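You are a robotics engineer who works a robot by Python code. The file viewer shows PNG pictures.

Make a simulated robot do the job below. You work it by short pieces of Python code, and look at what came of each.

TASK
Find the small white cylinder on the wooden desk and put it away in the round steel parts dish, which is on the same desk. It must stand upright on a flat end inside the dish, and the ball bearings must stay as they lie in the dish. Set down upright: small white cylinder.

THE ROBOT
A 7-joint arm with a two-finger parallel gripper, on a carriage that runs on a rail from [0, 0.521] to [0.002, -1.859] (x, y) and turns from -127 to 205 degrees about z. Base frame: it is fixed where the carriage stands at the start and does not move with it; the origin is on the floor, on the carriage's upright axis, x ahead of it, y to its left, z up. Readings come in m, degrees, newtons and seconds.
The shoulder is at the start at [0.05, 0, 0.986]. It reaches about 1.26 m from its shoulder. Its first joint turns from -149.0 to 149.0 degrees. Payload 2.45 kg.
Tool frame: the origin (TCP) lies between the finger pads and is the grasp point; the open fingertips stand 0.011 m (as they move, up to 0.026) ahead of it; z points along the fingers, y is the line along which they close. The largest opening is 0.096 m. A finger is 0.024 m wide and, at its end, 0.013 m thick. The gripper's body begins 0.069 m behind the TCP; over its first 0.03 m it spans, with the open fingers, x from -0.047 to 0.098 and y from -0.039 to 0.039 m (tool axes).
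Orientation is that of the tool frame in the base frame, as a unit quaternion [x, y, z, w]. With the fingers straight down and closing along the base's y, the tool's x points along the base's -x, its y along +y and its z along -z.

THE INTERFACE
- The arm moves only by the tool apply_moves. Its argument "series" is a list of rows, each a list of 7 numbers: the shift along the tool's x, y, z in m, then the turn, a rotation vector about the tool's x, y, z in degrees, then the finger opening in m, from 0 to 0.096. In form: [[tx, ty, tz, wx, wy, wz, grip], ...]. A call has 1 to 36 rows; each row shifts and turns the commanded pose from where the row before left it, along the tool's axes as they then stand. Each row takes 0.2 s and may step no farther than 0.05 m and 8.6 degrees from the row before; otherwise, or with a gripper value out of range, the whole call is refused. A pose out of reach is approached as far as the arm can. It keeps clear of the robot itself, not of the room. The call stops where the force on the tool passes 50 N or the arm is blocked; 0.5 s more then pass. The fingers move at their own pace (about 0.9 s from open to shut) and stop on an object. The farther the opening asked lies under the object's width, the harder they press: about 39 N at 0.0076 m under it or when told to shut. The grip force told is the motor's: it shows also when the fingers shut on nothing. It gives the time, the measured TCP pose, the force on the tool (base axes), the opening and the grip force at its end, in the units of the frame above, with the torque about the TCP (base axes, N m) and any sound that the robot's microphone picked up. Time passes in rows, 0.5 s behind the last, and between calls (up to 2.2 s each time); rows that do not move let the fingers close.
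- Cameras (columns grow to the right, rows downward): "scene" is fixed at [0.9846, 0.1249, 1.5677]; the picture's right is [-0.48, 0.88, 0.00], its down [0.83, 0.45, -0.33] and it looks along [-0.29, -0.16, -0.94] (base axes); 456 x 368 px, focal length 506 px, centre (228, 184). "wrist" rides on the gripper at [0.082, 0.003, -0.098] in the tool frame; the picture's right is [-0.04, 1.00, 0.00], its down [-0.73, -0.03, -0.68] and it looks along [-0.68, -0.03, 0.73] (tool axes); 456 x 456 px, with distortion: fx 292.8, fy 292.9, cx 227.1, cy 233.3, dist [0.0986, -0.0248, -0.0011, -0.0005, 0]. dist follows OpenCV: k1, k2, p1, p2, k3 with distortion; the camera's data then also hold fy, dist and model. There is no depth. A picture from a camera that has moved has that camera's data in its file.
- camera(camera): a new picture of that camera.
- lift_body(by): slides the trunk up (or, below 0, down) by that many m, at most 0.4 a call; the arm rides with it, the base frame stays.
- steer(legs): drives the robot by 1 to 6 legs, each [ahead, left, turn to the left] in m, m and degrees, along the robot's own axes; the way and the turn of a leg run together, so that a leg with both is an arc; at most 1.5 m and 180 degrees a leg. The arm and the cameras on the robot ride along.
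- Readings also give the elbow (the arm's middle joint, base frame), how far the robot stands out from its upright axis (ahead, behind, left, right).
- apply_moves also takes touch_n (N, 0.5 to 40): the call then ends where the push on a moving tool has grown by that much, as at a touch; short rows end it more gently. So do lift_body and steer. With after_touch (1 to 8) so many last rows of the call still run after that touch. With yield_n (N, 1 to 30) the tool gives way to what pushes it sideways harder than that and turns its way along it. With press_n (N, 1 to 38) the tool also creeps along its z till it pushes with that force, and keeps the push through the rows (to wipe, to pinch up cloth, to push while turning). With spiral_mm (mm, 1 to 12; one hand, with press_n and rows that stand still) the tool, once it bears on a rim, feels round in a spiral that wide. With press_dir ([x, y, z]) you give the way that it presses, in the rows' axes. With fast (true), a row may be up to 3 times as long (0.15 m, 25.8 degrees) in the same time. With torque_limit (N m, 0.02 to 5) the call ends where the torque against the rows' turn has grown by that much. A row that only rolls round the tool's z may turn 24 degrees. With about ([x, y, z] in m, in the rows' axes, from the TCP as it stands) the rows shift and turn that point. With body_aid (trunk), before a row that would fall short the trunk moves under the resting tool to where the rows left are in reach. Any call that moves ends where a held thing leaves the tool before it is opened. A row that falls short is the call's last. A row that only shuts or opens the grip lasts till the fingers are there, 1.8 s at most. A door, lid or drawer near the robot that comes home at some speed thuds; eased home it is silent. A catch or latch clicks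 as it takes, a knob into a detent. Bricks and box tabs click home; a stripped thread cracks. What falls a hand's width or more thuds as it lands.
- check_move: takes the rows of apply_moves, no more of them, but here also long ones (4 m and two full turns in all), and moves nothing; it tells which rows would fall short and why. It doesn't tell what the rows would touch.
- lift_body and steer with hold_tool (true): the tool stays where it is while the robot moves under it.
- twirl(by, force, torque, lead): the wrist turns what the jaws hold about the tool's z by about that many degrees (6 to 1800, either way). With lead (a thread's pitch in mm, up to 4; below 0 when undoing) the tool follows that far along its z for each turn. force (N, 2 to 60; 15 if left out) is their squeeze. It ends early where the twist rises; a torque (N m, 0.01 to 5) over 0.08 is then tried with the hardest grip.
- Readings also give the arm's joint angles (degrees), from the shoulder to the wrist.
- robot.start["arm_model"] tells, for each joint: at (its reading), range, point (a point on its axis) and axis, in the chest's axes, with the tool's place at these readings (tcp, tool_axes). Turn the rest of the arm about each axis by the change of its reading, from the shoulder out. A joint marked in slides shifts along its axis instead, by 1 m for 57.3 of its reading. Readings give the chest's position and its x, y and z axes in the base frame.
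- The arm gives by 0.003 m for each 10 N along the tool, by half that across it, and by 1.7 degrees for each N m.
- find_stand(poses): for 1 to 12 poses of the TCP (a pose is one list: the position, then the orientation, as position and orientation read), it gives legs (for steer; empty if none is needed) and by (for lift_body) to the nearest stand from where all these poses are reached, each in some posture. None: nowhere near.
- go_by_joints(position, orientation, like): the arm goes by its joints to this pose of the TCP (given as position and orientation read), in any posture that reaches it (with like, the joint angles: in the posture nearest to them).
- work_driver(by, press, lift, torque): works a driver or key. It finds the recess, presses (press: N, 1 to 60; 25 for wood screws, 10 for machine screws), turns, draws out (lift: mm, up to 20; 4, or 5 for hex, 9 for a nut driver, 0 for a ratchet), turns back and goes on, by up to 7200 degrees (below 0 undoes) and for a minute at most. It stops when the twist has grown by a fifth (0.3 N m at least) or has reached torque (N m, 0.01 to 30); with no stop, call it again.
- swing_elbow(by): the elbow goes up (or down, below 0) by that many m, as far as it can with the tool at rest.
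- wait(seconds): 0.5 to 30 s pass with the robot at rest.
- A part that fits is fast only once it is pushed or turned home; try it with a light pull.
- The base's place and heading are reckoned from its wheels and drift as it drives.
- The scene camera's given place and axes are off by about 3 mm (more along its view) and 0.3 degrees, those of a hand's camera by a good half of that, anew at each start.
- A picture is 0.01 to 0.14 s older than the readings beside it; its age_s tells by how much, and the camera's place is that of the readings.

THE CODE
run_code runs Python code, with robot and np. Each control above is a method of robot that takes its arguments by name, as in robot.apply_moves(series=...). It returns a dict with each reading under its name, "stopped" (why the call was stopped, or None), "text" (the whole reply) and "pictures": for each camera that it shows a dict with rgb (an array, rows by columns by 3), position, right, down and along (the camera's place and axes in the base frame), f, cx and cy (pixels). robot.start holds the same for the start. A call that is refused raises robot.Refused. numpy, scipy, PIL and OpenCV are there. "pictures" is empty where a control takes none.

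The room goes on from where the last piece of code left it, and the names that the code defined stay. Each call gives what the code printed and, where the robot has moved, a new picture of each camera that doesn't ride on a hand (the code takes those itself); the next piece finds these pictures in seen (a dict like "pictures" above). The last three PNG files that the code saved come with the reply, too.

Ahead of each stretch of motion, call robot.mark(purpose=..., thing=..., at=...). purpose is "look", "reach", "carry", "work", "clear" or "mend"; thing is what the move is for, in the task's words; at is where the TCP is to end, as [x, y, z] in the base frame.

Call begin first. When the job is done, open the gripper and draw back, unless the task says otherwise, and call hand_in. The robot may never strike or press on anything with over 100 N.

Request:
begin()

```text
The code runs in /workdir/runs/start0.
t: 0.0
position: [0.6577, 0.0492, 0.9954]
orientation: [-0.001, 1.0, 0.0, 0.001]
contact_force: [0.1, -0.7, 0.5]
wrist_torque: [0.01, 0.0, 0.01]
gripper_width: 0.096
gripper_force: 0.2
joint angles: [-4.7, 110.4, 6.2, 4.7, 0.0, -110.4, 4.7]
elbow: [0.5646, 0.0431, 1.1796]
trunk travel left (down, up): [-0.491, 0.219]
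robot x, y, heading: [0.0027, -0.0015, 0.1]
stands out: [0.705, 0.219, 0.731, 2.069]
chest position: [-0.0008, 0.0001, 0.9852]
chest axes: [[1.0, 0.0, 0.0], [0.0, 1.0, 0.0], [0.0, 0.0, 1.0]]
at 0 s; pictures: scene
```

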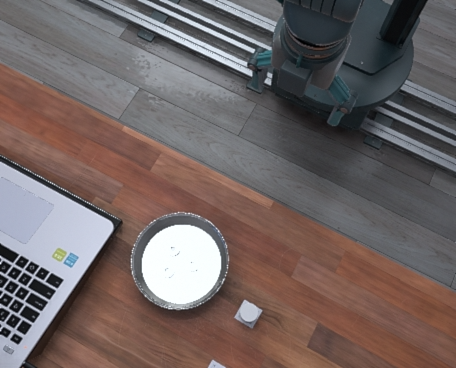

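```python
from PIL import Image
import cv2
print(robot.start.keys())
print(robot.start['arm_model'])
s=robot.camera(camera='scene'); S=s['pictures']['scene']
print({k:v for k,v in S.items() if k!='rgb'})
w=robot.camera(camera='wrist'); W=w['pictures']['wrist']
print({k:v for k,v in W.items() if k!='rgb'})
Image.fromarray(S['rgb']).resize((1368,1104),Image.BICUBIC).save('s.png')
Image.fromarray(W['rgb']).resize((912,912),Image.BICUBIC).save('w.png')
Image.fromarray(S['rgb'][200:368,115:295]).resize((1080,1008),Image.BICUBIC).save('sc.png')
```

```text
dict_keys(['stopped', 'text', 't', 'position', 'orientation', 'contact_force', 'wrist_torque', 'gripper_width', 'gripper_force', 'joint angles', 'elbow', 'trunk travel left (down, up)', 'robot x, y, heading', 'stands out', 'chest position', 'chest axes', 'pictures', 'arm_model'])
{'at': [-4.68, 110.36, 6.24, 4.67, 0.0, -110.36, 4.68], 'range': [[-147.0, 147.0], [38.0, 138.0], [0.0, 17.0], [0.0, 17.0], [-164.0, 164.0], [-115.0, 115.0], [-172.0, 172.0]], 'point': [[0.05, 0.0, -0.13], [0.05, 0.0, 0.0], [0.4695, 0.0344, 0.1562], [0.5644, 0.0421, 0.1915], [0.5644, 0.0421, 0.1915], [0.6578, 0.0498, 0.2263], [0.6578, 0.0498, 0.1613]], 'axis': [[0.0, 0.0, -1.0], [0.0816, -0.9967, 0.0], [0.9344, 0.0765, 0.3479], [0.9344, 0.0765, 0.3479], [0.9344, 0.0765, 0.3479], [0.0816, -0.9967, 0.0], [0.0, 0.0, -1.0]], 'slides': [False, False, True, True, False, False, False], 'tcp': [0.6578, 0.0498, 0.0097], 'tool_axes': [[-1.0, 0.0, 0.0], [0.0, 1.0, 0.0], [0.0, 0.0, -1.0]]}
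{'position': array([0.9846, 0.1249, 1.5677]), 'right': array([-0.4753,  0.8798,  0.    ]), 'down': array([ 0.8291,  0.4479, -0.3346]), 'along': array([-0.2944, -0.159 , -0.9424]), 'f': 505.5, 'cx': 228.0, 'cy': 184.0, 'age_s': 0.107}
{'position': array([0.5785, 0.054 , 1.0942]), 'right': array([4.020e-02, 9.992e-01, 4.000e-04]), 'down': array([ 0.7329, -0.0296,  0.6797]), 'along': array([ 0.6792, -0.0271, -0.7335]), 'f': 292.8, 'cx': 227.1, 'cy': 233.3, 'fy': 292.9, 'dist': array([ 0.0986, -0.0248, -0.0011, -0.0005,  0.    ]), 'model': 'radial', 'age_s': 0.033}
at 0 s; pictures: s.png, w.png, sc.png
```

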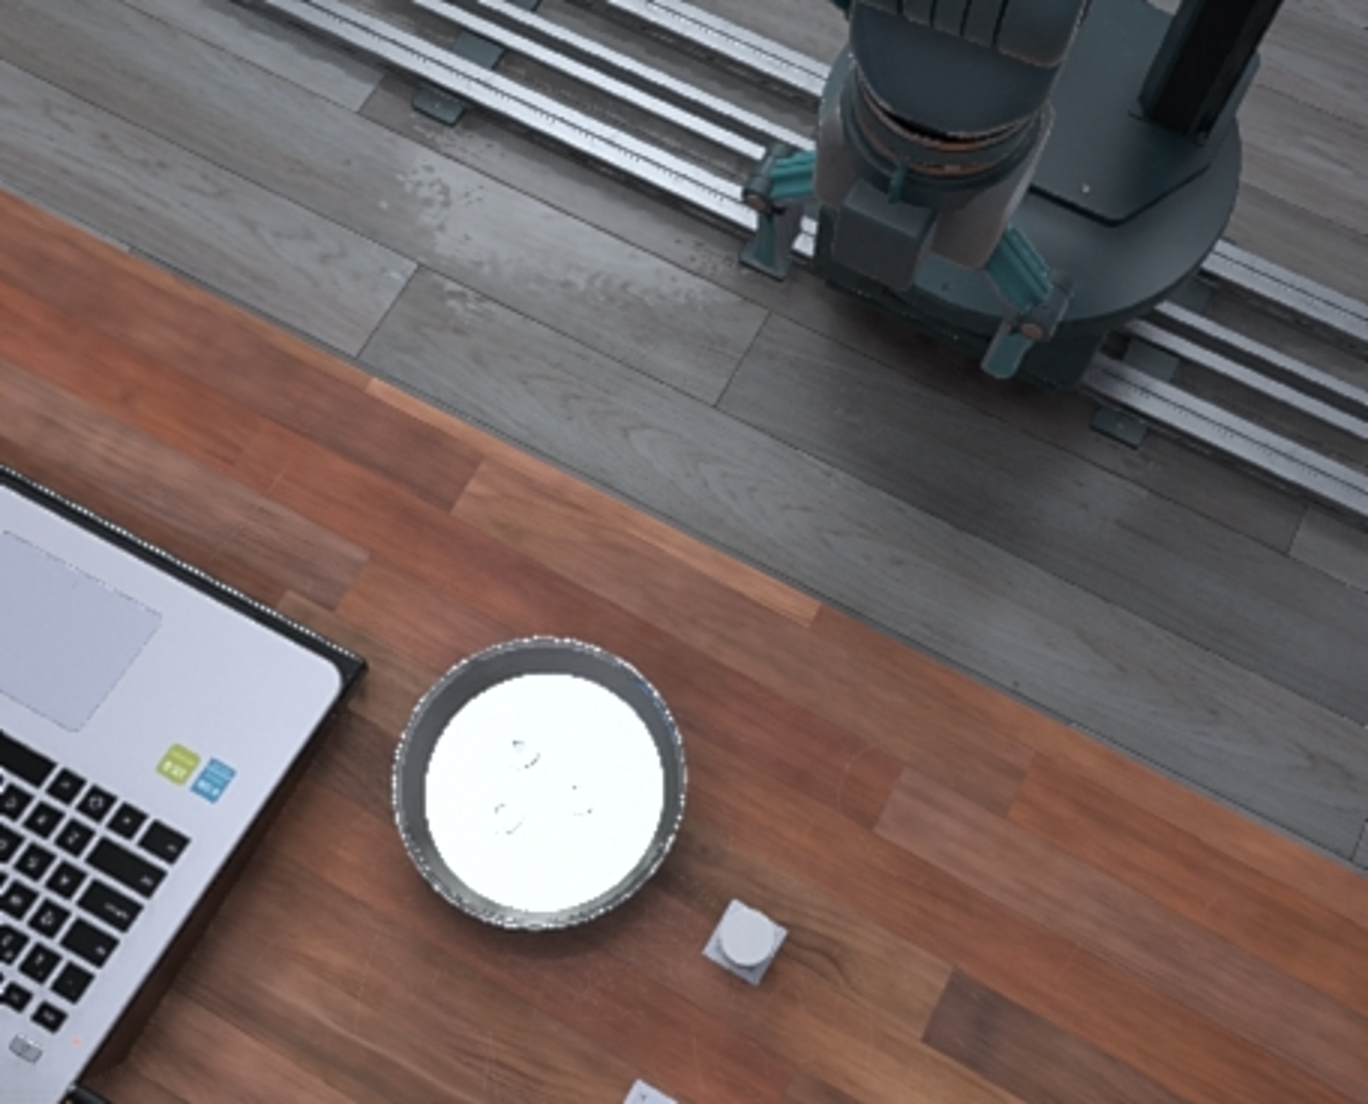

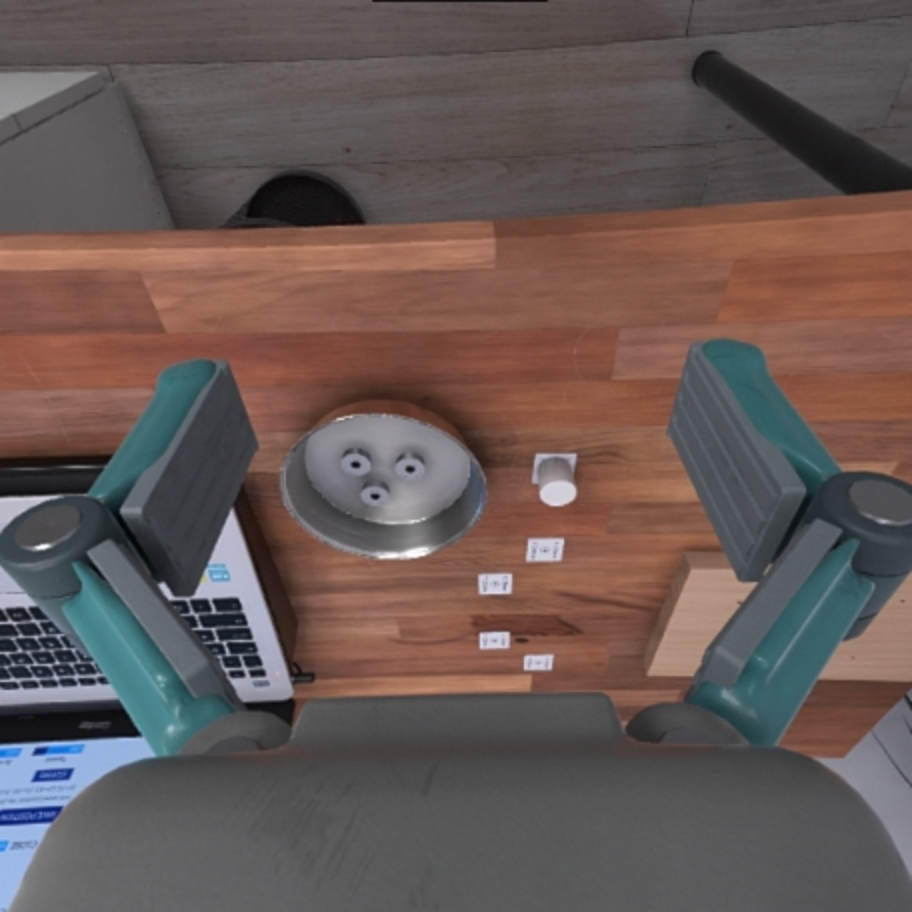

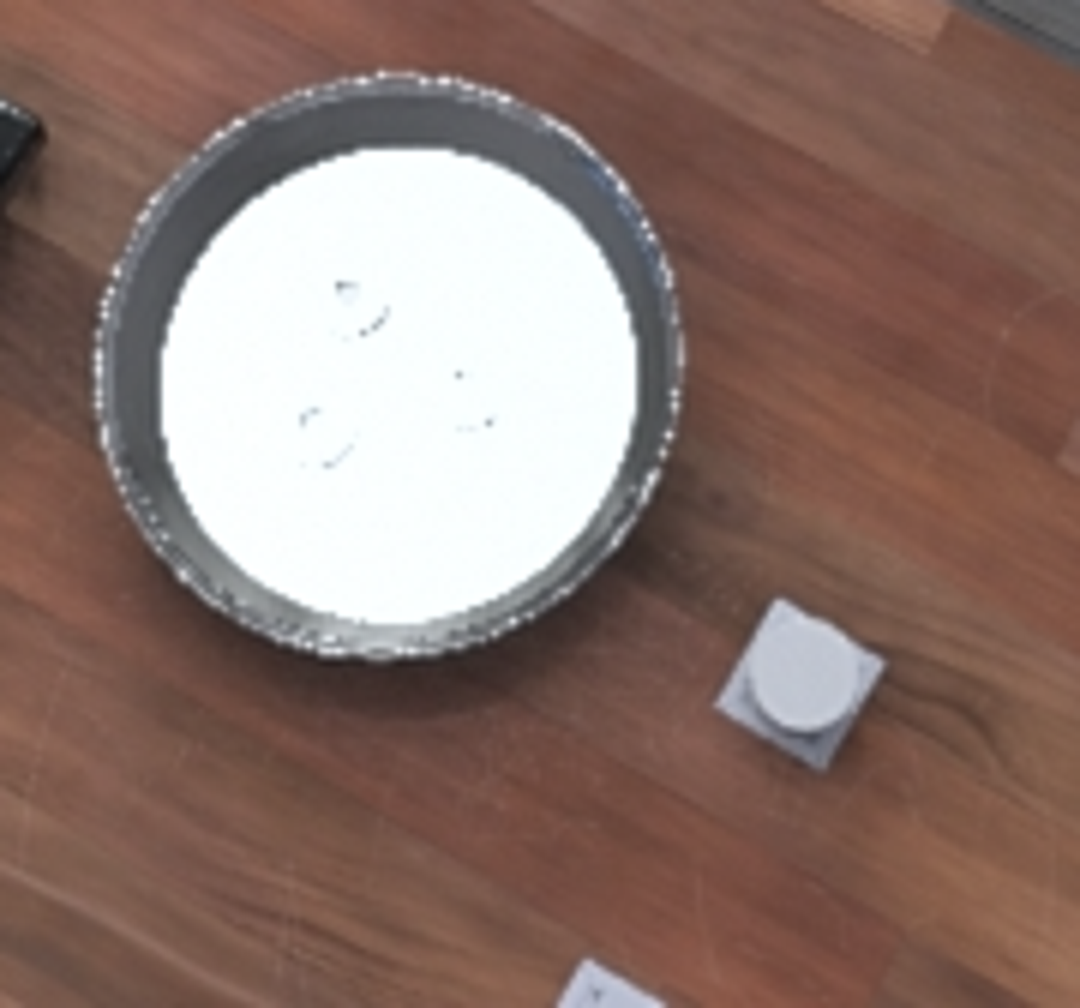

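```python
def avg(cam,n=6):
    ims=[];P=None
    for i in range(n):
        P=robot.camera(camera=cam)['pictures'][cam]; ims.append(P['rgb'].astype(float))
    P=dict(P); P['rgb']=np.mean(ims,0).round().astype(np.uint8); return P
def crop(P,x0,y0,x1,y1,k,name):
    im=cv2.resize(P['rgb'][y0:y1,x0:x1],None,fx=k,fy=k,interpolation=cv2.INTER_CUBIC)
    Image.fromarray(im).save(name); return im
S0=avg('scene'); W0=avg('wrist')
crop(W0,130,185,300,295,7,'wc.png')
crop(W0,250,215,300,290,14,'wc2.png')
crop(S0,200,290,275,368,14,'sc.png')
```

```text
at 0 s; pictures: wc.png, wc2.png, sc.png
```

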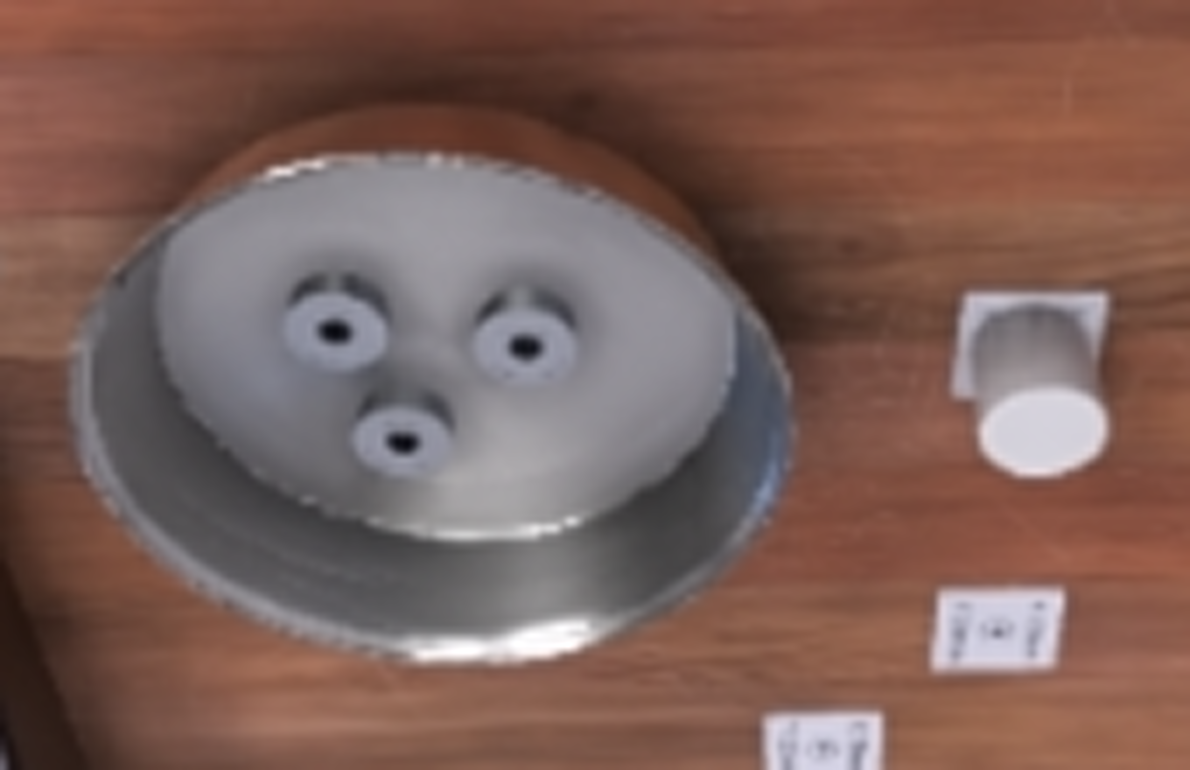

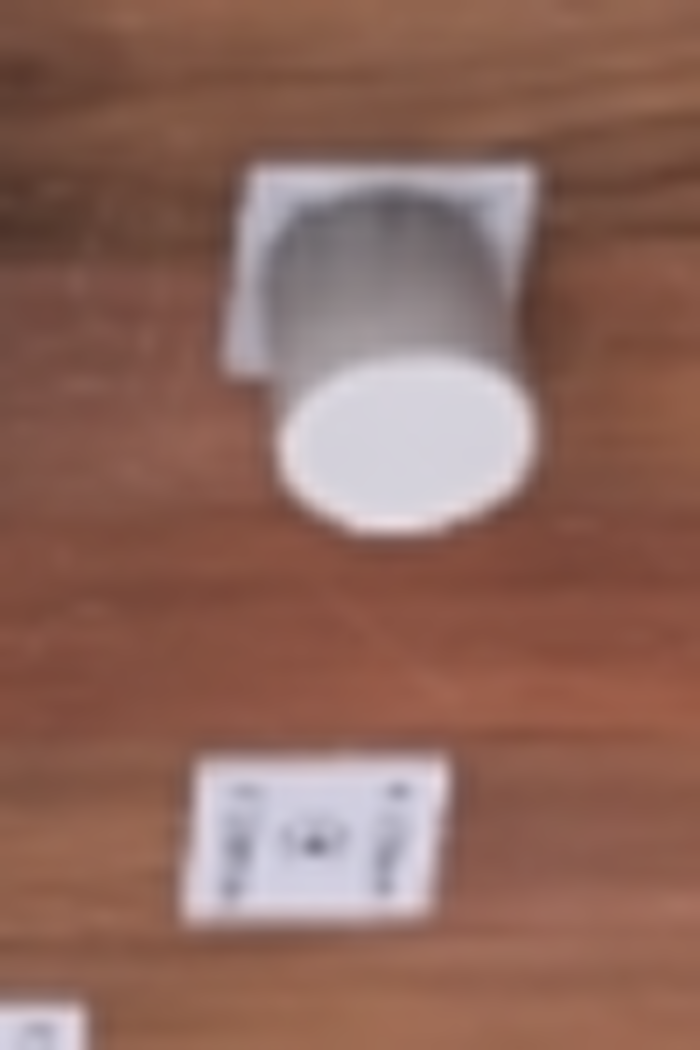

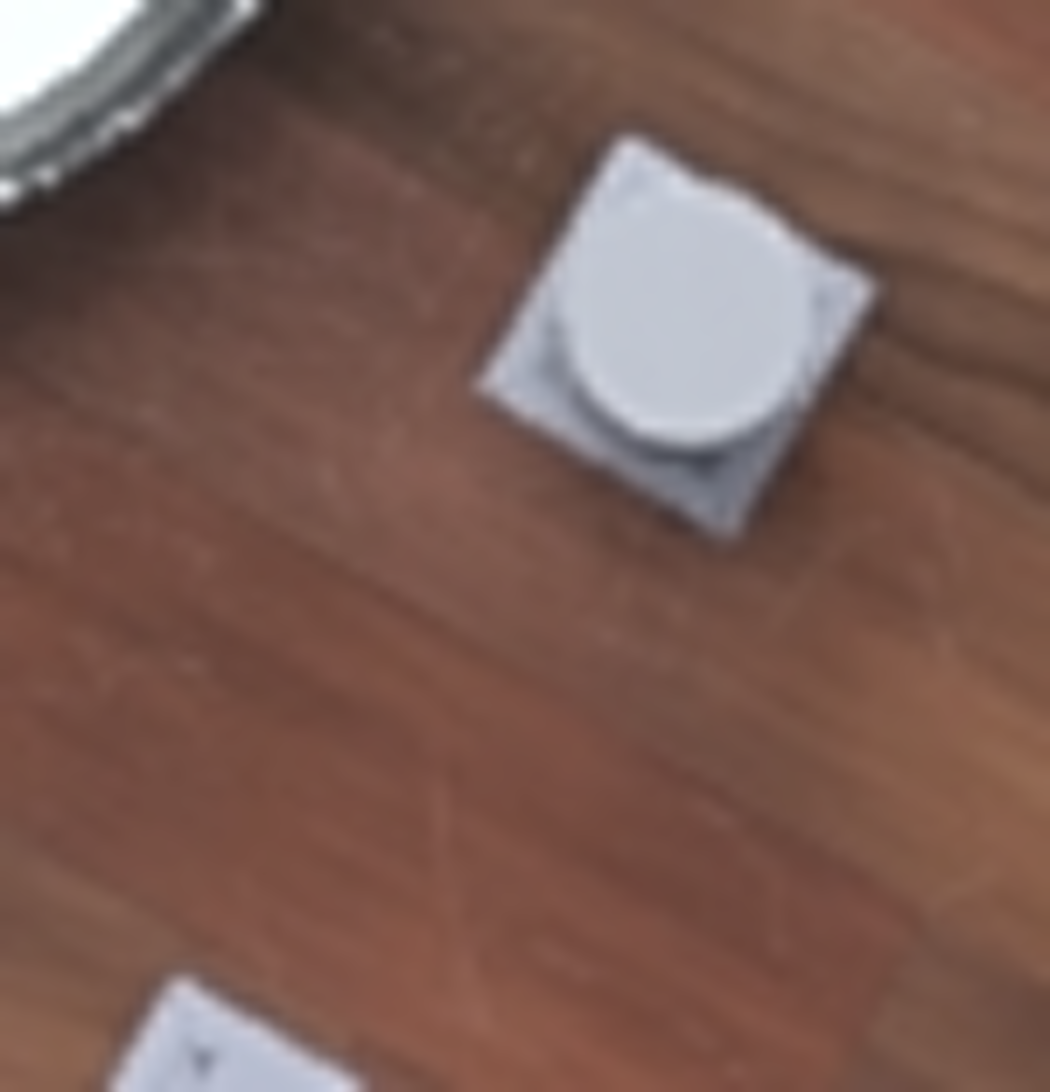

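```python
from scipy.spatial.transform import Rotation as Rot
from scipy.optimize import least_squares
def ray(P,u,v):
    if 'dist' in P:
        K=np.array([[P['f'],0,P['cx']],[0,P['fy'],P['cy']],[0,0,1]])
        x,y=cv2.undistortPoints(np.array([[[u,v]]],float),K,np.array(P['dist'],float))[0,0]
    else: x,y=(u-P['cx'])/P['f'],(v-P['cy'])/P['f']
    d=x*np.array(P['right'])+y*np.array(P['down'])+np.array(P['along'])
    return np.array(P['position']),d/np.linalg.norm(d)
def proj(P,X):
    X=np.atleast_2d(X)-np.array(P['position'])
    c=np.stack([X@P['right'],X@P['down'],X@P['along']],1)
    x=c[:,0]/c[:,2];y=c[:,1]/c[:,2]
    if 'dist' in P:
        k1,k2,p1,p2,k3=P['dist'];r2=x*x+y*y;m=1+k1*r2+k2*r2**2+k3*r2**3
        x,y=x*m+2*p1*x*y+p2*(r2+2*x*x),y*m+p1*(r2+2*y*y)+2*p2*x*y
    return np.stack([P['f']*x+P['cx'],P.get('fy',P['f'])*y+P['cy']],1)
def tri(*obs):
    A=np.zeros((3,3));b=np.zeros(3);rs=[ray(*o) for o in obs]
    for o,d in rs:
        M=np.eye(3)-np.outer(d,d);A+=M;b+=M@o
    X=np.linalg.solve(A,b)
    return X.round(4),[round(float(np.linalg.norm(np.cross(X-o,d))),4) for o,d in rs]
def onz(P,u,v,z):
    o,d=ray(P,u,v);return o+d*(z-o[2])/d[2]
def c2(x0,y0,k): return lambda x,y:(x0+(x+.5)/k-.5,y0+(y+.5)/k-.5)
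a=c2(250,215,14);b=c2(200,290,14)
pairs={'m1 near -y':(a(248,163),b(626,128)),'m1 near +y':(a(540,163),b(882,285)),'m1 far -y':(a(222,378),b(472,388)),'m2 near -y':(a(198,757),b(180,970)),'top':(a(406,442),b(688,313))}
for k,(p,q) in pairs.items(): print(k,tri((W0,*p),(S0,*q)))
print('desk edge corner',tri((W0,494/2-.25,223/2-.25),(S0,820/3-.33,603/3-.33)))
print('desk plank corner',tri((W0,495/2-.25,266/2-.25),(S0,809/3-.33,626/3-.33)))
```

```text
m1 near -y (array([0.8865, 0.1032, 0.7483]), [0.0017, 0.0017])
m1 near +y (array([0.8881, 0.1363, 0.7479]), [0.0013, 0.0013])
m1 far -y (array([0.9201, 0.1016, 0.7485]), [0.002, 0.002])
m2 near -y (array([0.9898, 0.1023, 0.7474]), [0.0017, 0.0017])
top (array([0.904 , 0.1189, 0.7755]), [0.0015, 0.0015])
desk edge corner (array([0.7142, 0.0697, 0.7356]), [0.0024, 0.0024])
desk plank corner (array([0.7339, 0.0706, 0.7493]), [0.0016, 0.0016])
at 0 s; pictures: none, as the robot has not moved
```

```python
a=c2(130,185,7); b=c2(115,200,6)
rimW=[a(*p) for p in [(72,390),(90,475),(150,550),(250,615),(370,655),(480,663),(600,643),(700,590),(770,515),(795,425),(770,335),(700,255),(600,193),(500,160),(400,151),(300,160),(200,205),(110,285)]]
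rimS=[b(*p) for p in [(96,370),(115,260),(170,172),(260,105),(390,72),(510,95),(600,160),(660,245),(684,360),(655,490),(590,580),(490,642),(380,660),(270,640),(180,580),(120,480)]]
flW=[a(*p) for p in [(158,310),(175,385),(230,455),(300,500),(380,528),(480,541),(580,524),(660,470),(720,390),(735,335),(165,250)]]
flS=[b(*p) for p in [(161,385),(185,280),(260,192),(400,147),(520,182),(605,262),(638,385),(610,495),(520,590),(390,625),(270,588),(185,490)]]
def fitc(sets,x0):
    def r(x):
        out=[]
        for P,pts in sets:
            for p in pts: out.append(np.linalg.norm(onz(P,*p,x[2])[:2]-x[:2])-x[3])
        return out
    f=least_squares(r,x0);return f.x.round(4),np.std(f.fun).round(4)
print('rim',fitc([(W0,rimW),(S0,rimS)],[.9,0,.78,.07]))
print('floor',fitc([(W0,flW),(S0,flS)],[.9,0,.75,.06]))
def fitz(P,pts,z):
    X=np.array([onz(P,*p,z)[:2] for p in pts])
    f=least_squares(lambda x:np.linalg.norm(X-x[:2],axis=1)-x[2],[*X.mean(0),.05]);return f.x.round(4),np.std(f.fun).round(4)
for z in (.75,.752): print(z,fitz(W0,flW,z),fitz(S0,flS,z))
for z in (.78,.785,.79): print(z,fitz(W0,rimW,z),fitz(S0,rimS,z))
for p in [(335,331),(526,346),(403,441)]: print(onz(W0,*a(*p),.759).round(4))
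for p in [(283,331),(388,331),(474,346),(578,346)]: print(onz(W0,*a(*p),.759).round(4))
a=c2(250,215,14);b=c2(200,290,14)
print(fitz(W0,[a(*p) for p in [(276,450),(300,395),(360,360),(425,351),(500,375),(538,430),(515,485),(450,525),(385,536),(310,510)]],.7765))
print(fitz(S0,[b(*p) for p in [(562,315),(590,400),(688,446),(775,410),(816,320),(715,180)]],.7765))
for z in (.748,):
    print('base',fitz(W0,[a(*p) for p in [(262,280),(290,220),(340,192),(390,184),(450,198),(495,240)]],z))
```

```text
rim (array([ 0.8863, -0.0119,  0.7894,  0.0759]), np.float64(0.0015))
floor (array([ 0.8867, -0.0121,  0.7608,  0.0636]), np.float64(0.0014))
0.75 (array([ 0.8972, -0.0129,  0.0651]), np.float64(0.0009)) (array([ 0.8852, -0.0155,  0.0648]), np.float64(0.0007))
0.752 (array([ 0.8954, -0.0125,  0.0647]), np.float64(0.0009)) (array([ 0.8854, -0.0152,  0.0646]), np.float64(0.0007))
0.78 (array([ 0.896 , -0.012 ,  0.0777]), np.float64(0.0006)) (array([ 0.8849, -0.0155,  0.0773]), np.float64(0.0007))
0.785 (array([ 0.8909, -0.011 ,  0.0765]), np.float64(0.0006)) (array([ 0.8855, -0.0146,  0.0769]), np.float64(0.0007))
0.79 (array([ 0.8859, -0.0099,  0.0752]), np.float64(0.0006)) (array([ 0.8861, -0.0137,  0.0764]), np.float64(0.0007))
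[ 0.8827 -0.0351  0.759 ]
[0.889  0.0066 0.759 ]
[ 0.918  -0.0248  0.759 ]
[ 0.8823 -0.0465  0.759 ]
[ 0.8832 -0.0235  0.759 ]
[ 0.8885 -0.005   0.759 ]
[0.8894 0.0182 0.759 ]
(array([0.9032, 0.1202, 0.0143]), np.float64(0.0002))
(array([0.9042, 0.1173, 0.0141]), np.float64(0.0002))
base (array([0.9036, 0.1208, 0.0134]), np.float64(0.0001))
at 0 s; pictures: none, as the robot has not moved
```

```python
a=c2(130,185,7); b=c2(115,200,6)
B=np.array([onz(W0,*a(*p),.768)[:2] for p in [(335,331),(526,346),(403,441)]]);print(B.round(4))
print('scene',[onz(S0,*b(*p),.768).round(4) for p in [(350,298),(462,390),(315,425)]])
C=np.array([.8866,-.0105])
for ang in range(0,360,10):
    p=C+.041*np.array([np.cos(np.radians(ang)),np.sin(np.radians(ang))])
    g=np.linalg.norm(B-p,axis=1).min()-.011-.014
    if g>.004: print(ang,p.round(4),round(g,4))
print('outer base near edge',[onz(W0,*a(420,103),z).round(4) for z in (.748,.755,.76)])
def Rdown(yaw): return Rot.from_euler('z',yaw,degrees=True)*Rot.from_quat([0,1,0,0])
def rows_from(p0,R0,poses):
    rows=[];p=np.array(p0,float);R=R0
    for q,Q,g in poses:
        d=R.inv().apply(np.array(q)-p);w=(R.inv()*Q).as_rotvec(degrees=True)
        rows.append([*map(float,d),*map(float,w),float(g)]);p=np.array(q,float);R=Q
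    return rows
def bez(pts,n):
    out=[]
    for i in range(1,n+1):
        t=i/n;s=t*t*(3-2*t);P=[np.array(p,float) for p in pts]
        while len(P)>1:P=[P[j]*(1-s)+P[j+1]*s for j in range(len(P)-1)]
        out.append((P[0],s))
    return out
p0=np.array(robot.start['position']);R0=Rdown(0)
hov=np.array([.9036,.1195,.84])
rows=rows_from(p0,R0,[(p,R0,.096+(.056-.096)*s) for p,s in bez([p0,[.88,.113,.96],hov],12)])
print(np.round(rows,3)); print(robot.check_move(series=rows+[[0,0,.055,0,0,0,.056]])['text'])
```

```text
[[ 0.8746 -0.0327]
 [ 0.8806  0.0079]
 [ 0.9088 -0.0227]]
scene [array([ 0.8746, -0.035 ,  0.768 ]), array([0.8818, 0.0036, 0.768 ]), array([ 0.9083, -0.0259,  0.768 ])]
20 [0.9251 0.0035] 0.0058
30 [0.9221 0.01  ] 0.0102
40 [0.918  0.0159] 0.0132
50 [0.913  0.0209] 0.0099
60 [0.9071 0.025 ] 0.0065
150 [0.8511 0.01  ] 0.0046
160 [0.8481 0.0035] 0.0078
170 [ 0.8462 -0.0034] 0.0112
180 [ 0.8456 -0.0105] 0.0115
190 [ 0.8462 -0.0176] 0.0071
outer base near edge [array([ 0.8297, -0.0105,  0.748 ]), array([ 0.8246, -0.0092,  0.755 ]), array([ 0.821 , -0.0083,  0.76  ])]
[[-0.009  0.002  0.001  0.     0.     0.     0.095]
 [-0.023  0.007  0.004  0.     0.     0.     0.093]
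 [-0.033  0.009  0.007  0.     0.     0.     0.09 ]
 [-0.037  0.011  0.011  0.     0.     0.     0.086]
 [-0.037  0.011  0.015  0.     0.     0.     0.081]
 [-0.034  0.01   0.018  0.     0.     0.     0.076]
 [-0.027  0.008  0.021  0.     0.     0.     0.071]
 [-0.02   0.006  0.022  0.     0.     0.     0.066]
 [-0.013  0.004  0.021  0.     0.     0.     0.062]
 [-0.008  0.002  0.018  0.     0.     0.     0.059]
 [-0.004  0.001  0.013  0.     0.     0.     0.057]
 [-0.001  0.     0.005  0.     0.     0.     0.056]]
every row is in reach
at 0 s; pictures: scene
```

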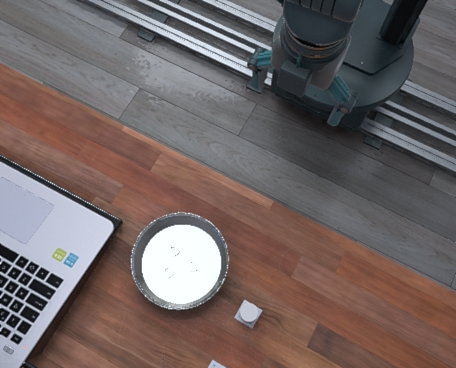

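```python
robot.mark(purpose='reach',thing='small white cylinder',at=[.9036,.1195,.785])
rows=rows_from(p0,R0,[(p,R0,.096+(.05-.096)*s) for p,s in bez([p0,[.895,.117,.96],hov],12)])
r=robot.apply_moves(series=rows);print(r['text'])
W1=avg('wrist');r1=r
im=cv2.resize(W1['rgb'],None,fx=2.5,fy=2.5,interpolation=cv2.INTER_CUBIC)
def circ(c,z,rad,n=48): 
    t=np.linspace(0,2*np.pi,n,endpoint=False);return np.stack([c[0]+rad*np.cos(t),c[1]+rad*np.sin(t),np.full(n,z)],1)
def dots(im,P,X,x0,y0,k,col=(255,0,0)):
    for u,v in proj(P,X): cv2.circle(im,(int(round((u-x0+.5)*k-.5)),int(round((v-y0+.5)*k-.5))),1,col,-1)
dots(im,W1,circ(hov,.7765,.0142),0,0,2.5);dots(im,W1,circ(C,.7894,.076),0,0,2.5)
Image.fromarray(im).save('w.png')
```

```text
t: 2.9
position: [0.9037, 0.1194, 0.8399]
orientation: [0.0, 1.0, 0.001, 0.0]
contact_force: [-0.8, -0.6, 0.2]
wrist_torque: [0.02, 0.03, 0.01]
gripper_width: 0.0505
gripper_force: 0.0
joint angles: [-7.9, 94.7, 12.3, 10.9, 0.2, -94.7, 8.0]
elbow: [0.8046, 0.1057, 1.0487]
joints allow a turn about the tool's z of: [160.0, -180.0]
trunk travel left (down, up): [-0.491, 0.219]
robot x, y, heading: [0.0027, -0.0015, 0.1]
stands out: [0.951, 0.219, 0.731, 2.069]
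chest position: [-0.0008, 0.0001, 0.9852]
chest axes: [[1.0, 0.0, 0.0], [0.0, 1.0, 0.0], [0.0, 0.0, 1.0]]
at 3 s; pictures: scene, w.png
```

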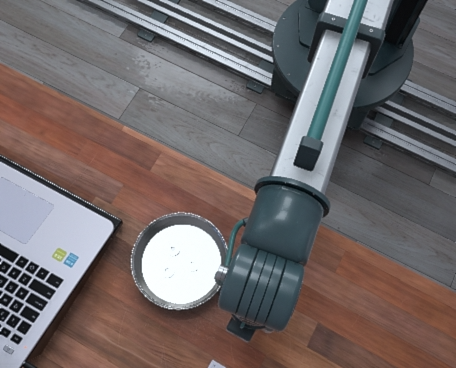

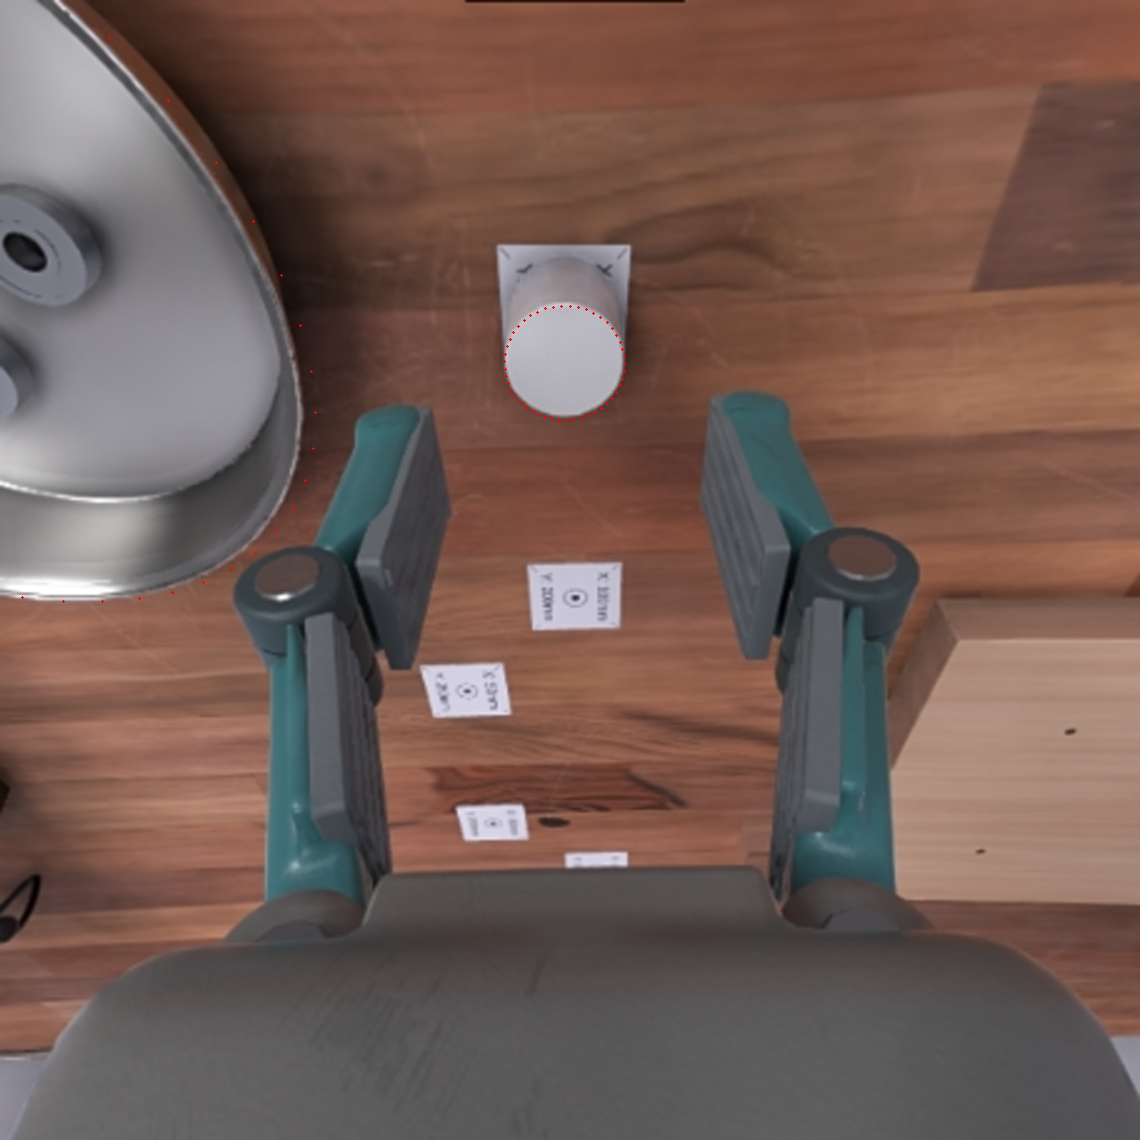

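```python
c=c2(0,0,2.5);a=c2(250,215,14);a7=c2(130,185,7)
print('m1',tri((W0,*a(248,163)),(W1,*c(497,245))),tri((W0,*a(540,163)),(W1,*c(631,245))))
print('m2',tri((W0,*a(315,843)),(W1,*c(575,597))))
topW1=[c(*p) for p in [(505,360),(522,318),(564,303),(607,318),(624,360),(606,400),(564,416),(522,400)]]
topW0=[a(*p) for p in [(276,450),(300,395),(360,360),(425,351),(500,375),(538,430),(515,485),(450,525),(385,536),(310,510)]]
print('top',fitc([(W0,topW0),(W1,topW1)],[.9,.12,.776,.014]))
print('b2',tri((W0,*a7(526,346)),(W1,*c(24,251))))
rim1=[c(*p) for p in [(62,5),(140,85),(215,185),(275,295),(302,410),(280,510),(200,577),(100,598),(20,595)]]
fl1=[c(*p) for p in [(5,485),(100,499),(180,488),(240,455),(275,395)]]
print('rim',fitc([(W0,rimW),(W1,rim1)],[.9,0,.78,.07]))
print('floor',fitc([(W0,flW),(W1,fl1)],[.9,0,.75,.06]))
# fingertip corners in the tool frame
def tool_pt(P,r,u,v,ax,val):
    R=Rot.from_quat(r['orientation']);o,d=ray(P,u,v);o=R.inv().apply(o-np.array(r['position']));d=R.inv().apply(d)
    return (o+d*(val-o[ax])/d[ax]).round(4)
for p,y in [((431,408),-1),((451,510),-1),((381,562),-1),((412,667),-1),((711,398),1),((700,497),1),((768,548),1),((746,657),1)]:
    print(p,tool_pt(W1,r1,*c(*p),1,y*.02525))
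c1=c2(0,0,2)
for p,y in [((227,362),-1),((258,446),-1),((692,344),1),((667,431),1)]:
    print('open',p,tool_pt(W0,robot.start,*c1(*p),1,y*.048))
crop(W1,120,80,340,280,5,'wc.png');
```

```text
m1 (array([0.8848, 0.1043, 0.75  ]), [0.0004, 0.0004]) (array([0.8864, 0.1369, 0.7496]), [0.0003, 0.0003])
m2 (array([1.0025, 0.1191, 0.7517]), [0.0003, 0.0003])
top (array([0.9021, 0.1198, 0.7776, 0.0141]), np.float64(0.0003))
b2 (array([0.8765, 0.0081, 0.7733]), [0.0007, 0.0007])
rim (array([ 0.8836, -0.0098,  0.7925,  0.0745]), np.float64(0.0008))
floor (array([ 0.8838, -0.0101,  0.7646,  0.0624]), np.float64(0.0008))
(431, 408) [ 0.0101 -0.0253  0.0277]
(451, 510) [-0.0146 -0.0253  0.0282]
(381, 562) [ 0.0133 -0.0253 -0.0213]
(412, 667) [-0.0099 -0.0253 -0.0207]
(711, 398) [0.0195 0.0253 0.0105]
(700, 497) [-0.0008  0.0253  0.011 ]
(768, 548) [ 0.024   0.0253 -0.0336]
(746, 657) [ 0.0041  0.0253 -0.033 ]
open (227, 362) [ 0.0094 -0.048   0.0128]
open (258, 446) [-0.015  -0.048   0.0129]
open (692, 344) [0.0167 0.048  0.0013]
open (667, 431) [-0.0052  0.048   0.0019]
at 3 s; pictures: wc.png
```

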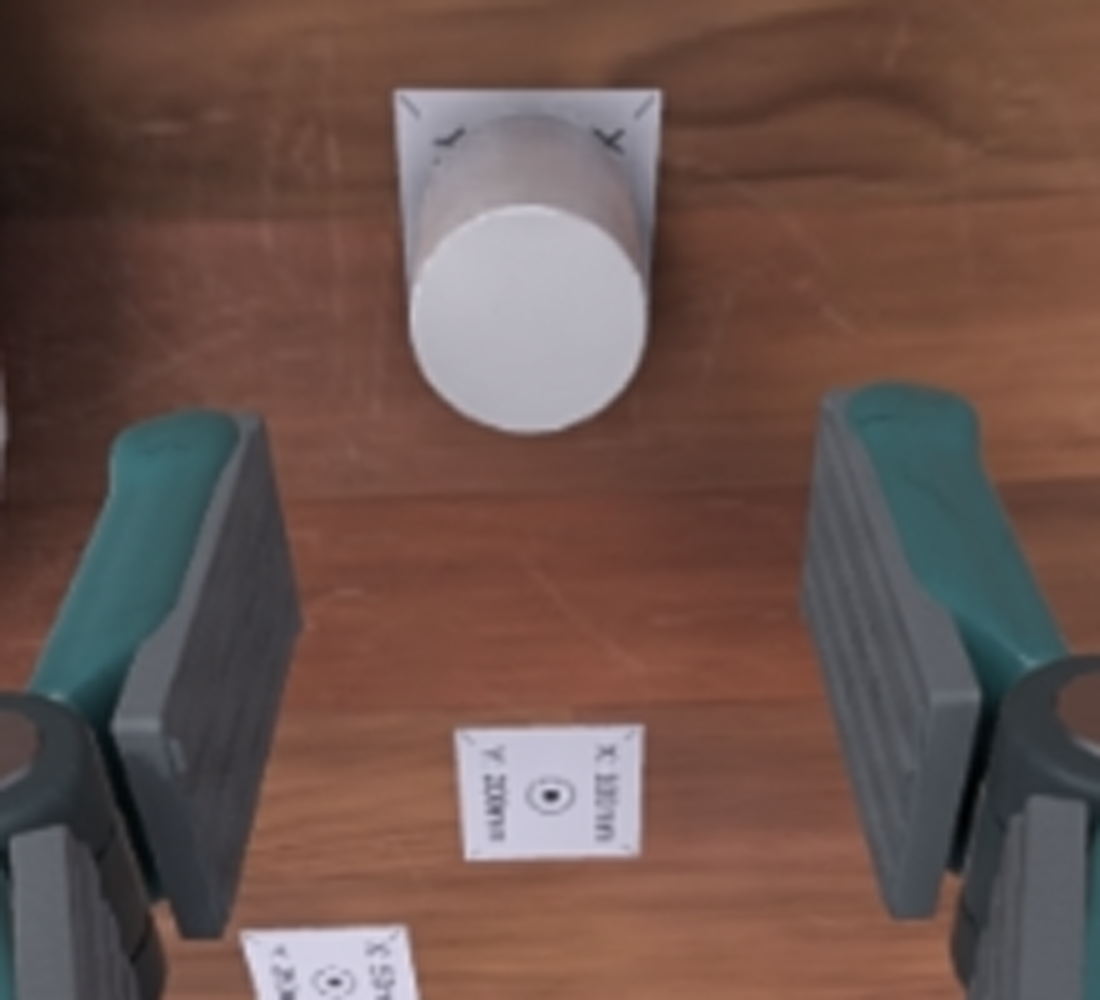

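```python
g=np.array([.9033,.118,.7865])
robot.mark(purpose='reach',thing='small white cylinder',at=g.tolist())
rows=rows_from(hov,R0,[(p,R0,.05) for p,s in bez([hov,g],5)])+[[0,0,0,0,0,0,.05],[0,0,0,0,0,0,.022]]
r=robot.apply_moves(series=rows);print(r['text'])
W2=avg('wrist');r2=r
crop(W2,0,0,456,456,2.5,'w.png');
print(robot.camera(camera='wrist')['text'])
```

```text
t: 5.5
position: [0.9039, 0.1192, 0.7877]
orientation: [0.0, 1.0, 0.001, 0.0]
contact_force: [-0.6, 0.5, 0.4]
mean force: [-0.27, 0.07, -0.24]
wrist_torque: [0.02, -0.02, 0.0]
gripper_width: 0.0274
gripper_force: 22.4
joint angles: [-7.9, 91.2, 12.2, 10.8, 0.2, -91.2, 7.9]
elbow: [0.8053, 0.1037, 1.0023]
joints allow a turn about the tool's z of: [160.0, -180.0]
trunk travel left (down, up): [-0.491, 0.219]
robot x, y, heading: [0.0027, -0.0015, 0.1]
stands out: [0.95, 0.218, 0.731, 2.069]
chest position: [-0.0008, 0.0001, 0.9852]
chest axes: [[1.0, 0.0, 0.0], [0.0, 1.0, 0.0], [0.0, 0.0, 1.0]]
taken
at 6 s; pictures: scene, w.png
```

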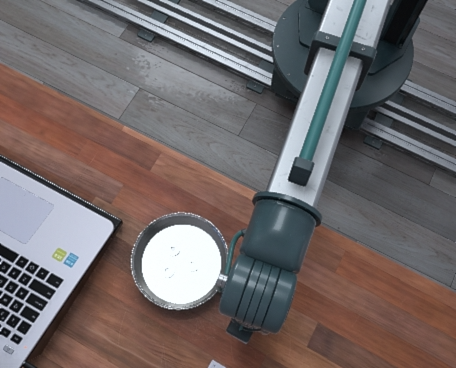

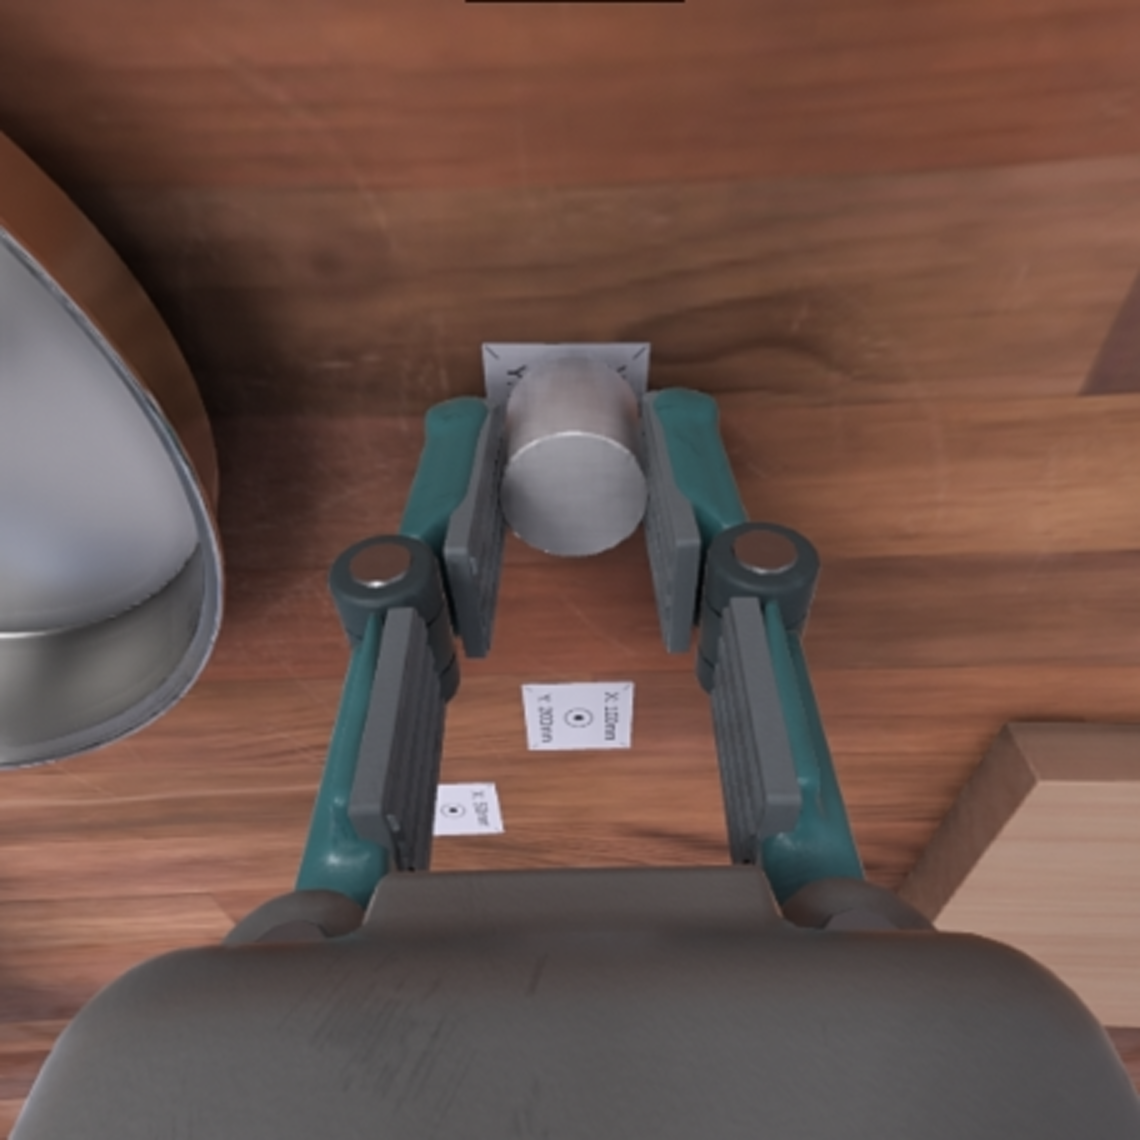

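```python
h2=np.array([.845,-.0085,.838])
path=bez([g,[g[0],g[1],.86],[g[0],g[1],.885],[h2[0],h2[1],.885],h2],13)
for p,s in path: print(p.round(3), 'bottom',round(p[2]-.038,3),'r',round(np.linalg.norm(p[:2]-C),3))
yaw=-5
rows=rows_from(g,R0,[(p,Rdown(yaw*s),.022) for p,s in path])
chk=robot.check_move(series=rows)['text'];print(chk)
assert 'every row' in chk
robot.mark(purpose='carry',thing='small white cylinder',at=[.845,-.0085,.801])
r=robot.apply_moves(series=rows);print(r['text'])
W3=avg('wrist');r3=r
crop(W3,0,0,456,456,2.5,'w.png');
```

```text
[0.903 0.118 0.791] bottom 0.753 r 0.13
[0.903 0.118 0.804] bottom 0.766 r 0.129
[0.903 0.117 0.821] bottom 0.783 r 0.128
[0.901 0.113 0.839] bottom 0.801 r 0.125
[0.897 0.104 0.855] bottom 0.817 r 0.115
[0.89  0.089 0.866] bottom 0.828 r 0.099
[0.88  0.067 0.872] bottom 0.834 r 0.078
[0.868 0.042 0.872] bottom 0.834 r 0.056
[0.858 0.02  0.867] bottom 0.829 r 0.042
[0.85  0.003 0.858] bottom 0.82 r 0.039
[ 0.846 -0.006  0.849] bottom 0.811 r 0.041
[ 0.845 -0.008  0.841] bottom 0.803 r 0.042
[ 0.845 -0.008  0.838] bottom 0.8 r 0.042
every row is in reach
t: 8.7
position: [0.8453, -0.0067, 0.8382]
orientation: [0.043, 0.999, 0.0, 0.001]
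contact_force: [0.4, -0.9, -0.7]
wrist_torque: [0.01, 0.01, -0.01]
gripper_width: 0.0274
gripper_force: 22.7
joint angles: [0.5, 95.0, 10.3, 9.0, 0.0, -95.0, 4.4]
elbow: [0.7422, -0.0068, 1.0446]
joints allow a turn about the tool's z of: [160.0, -170.0]
trunk travel left (down, up): [-0.491, 0.219]
robot x, y, heading: [0.0027, -0.0015, 0.1]
stands out: [0.893, 0.219, 0.731, 2.069]
chest position: [-0.0008, 0.0001, 0.9852]
chest axes: [[1.0, 0.0, 0.0], [0.0, 1.0, 0.0], [0.0, 0.0, 1.0]]
at 9 s; pictures: scene, w.png
```

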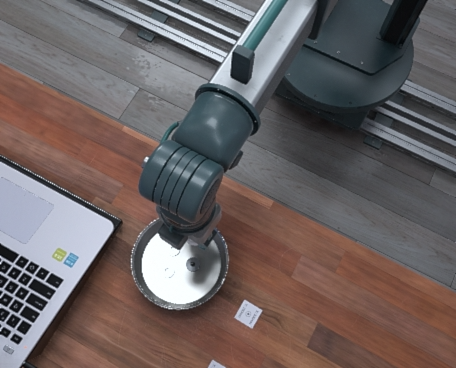

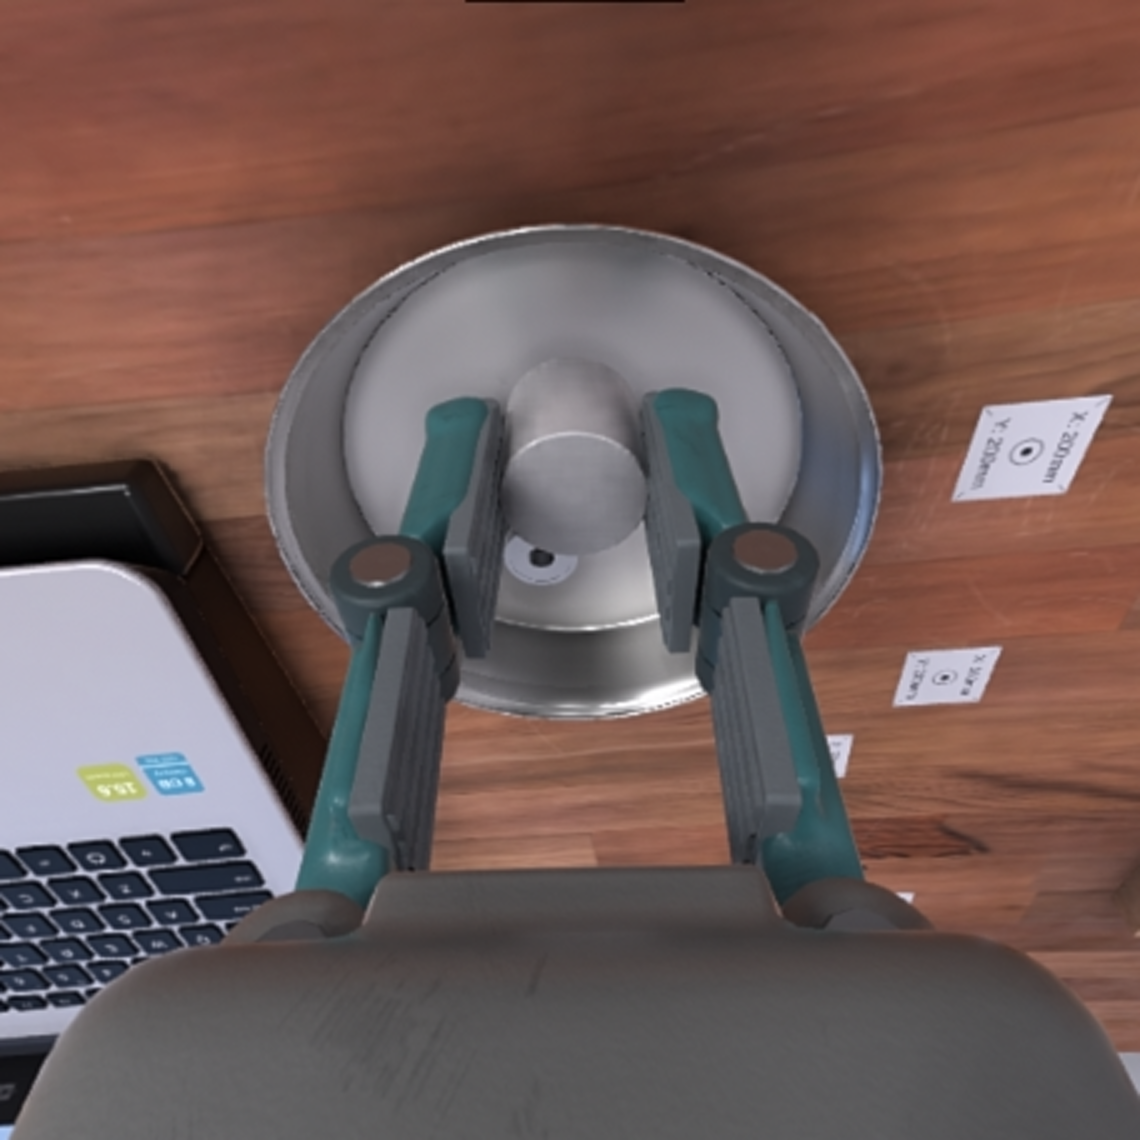

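```python
rim3=[c(*p) for p in [(265,480),(280,395),(340,305),(440,247),(570,223),(700,246),(800,305),(860,385),(883,480),(862,565),(815,630),(650,711),(570,719),(480,711),(320,618),(280,555)]]
fl3=[c(*p) for p in [(343,440),(355,370),(400,305),(450,268),(700,268),(750,310),(790,372),(803,440),(787,512),(650,620),(570,631),(510,624),(362,515)]]
print('rim',fitc([(W0,rimW),(W1,rim1),(W3,rim3)],[.9,0,.78,.07]))
F=fitc([(W0,flW),(W1,fl1),(W3,fl3)],[.9,0,.75,.06]);print('floor',F)
print('b3',tri((W0,*a7(403,441)),(W3,*c(541,557))))
print('m2',tri((W0,*a(315,843)),(W1,*c(575,597)),(W2,*c(578,718)),(W3,*c(945,677))))
print('m1',tri((W1,*c(497,245)),(W2,*c(482,343)),(W3,*c(984,407))))
top3=[c(*p) for p in [(501,492),(522,448),(573,431),(625,447),(647,490),(627,536),(575,556),(523,538)]]
zt=.7776+(.8382-.7877)
T=fitz(W3,top3,zt);print('held top',T)
B=np.array([onz(W0,*a7(*p),.7715)[:2] for p in [(335,331),(526,346),(403,441)]]);print(B.round(4))
print('gaps',np.linalg.norm(B-T[0][:2],axis=1)-.025,'wall',F[0][3]-np.linalg.norm(F[0][:2]-T[0][:2])-.014)
im=cv2.resize(W3['rgb'][70:310,90:370],None,fx=4,fy=4,interpolation=cv2.INTER_CUBIC)
dots(im,W3,circ(T[0],F[0][2],.014),90,70,4)
dots(im,W3,circ(F[0],F[0][2],F[0][3],120),90,70,4,(0,255,0))
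for q in B: dots(im,W3,circ(q,.7715,.011),90,70,4,(255,255,0))
Image.fromarray(im).save('wc.png')
S3=avg('scene');crop(S3,115,200,295,340,6,'sc.png');
```

```text
rim (array([ 0.8834, -0.01  ,  0.7932,  0.0746]), np.float64(0.0009))
floor (array([ 0.883 , -0.0099,  0.7655,  0.0626]), np.float64(0.0007))
b3 (array([ 0.9126, -0.0237,  0.7642]), [0.0002, 0.0002])
m2 (array([1.0024, 0.1187, 0.752 ]), [0.0007, 0.0003, 0.0006, 0.0002])
m1 (array([0.8845, 0.1038, 0.7525]), [0.0004, 0.0003, 0.0001])
held top (array([ 0.8449, -0.0055,  0.0138]), np.float64(0.0002))
[[ 0.8714 -0.0318]
 [ 0.8774  0.0084]
 [ 0.9053 -0.0218]]
gaps [0.01233812 0.01031657 0.0375636 ] wall 0.010246773277858333
at 9 s; pictures: wc.png, sc.png
```

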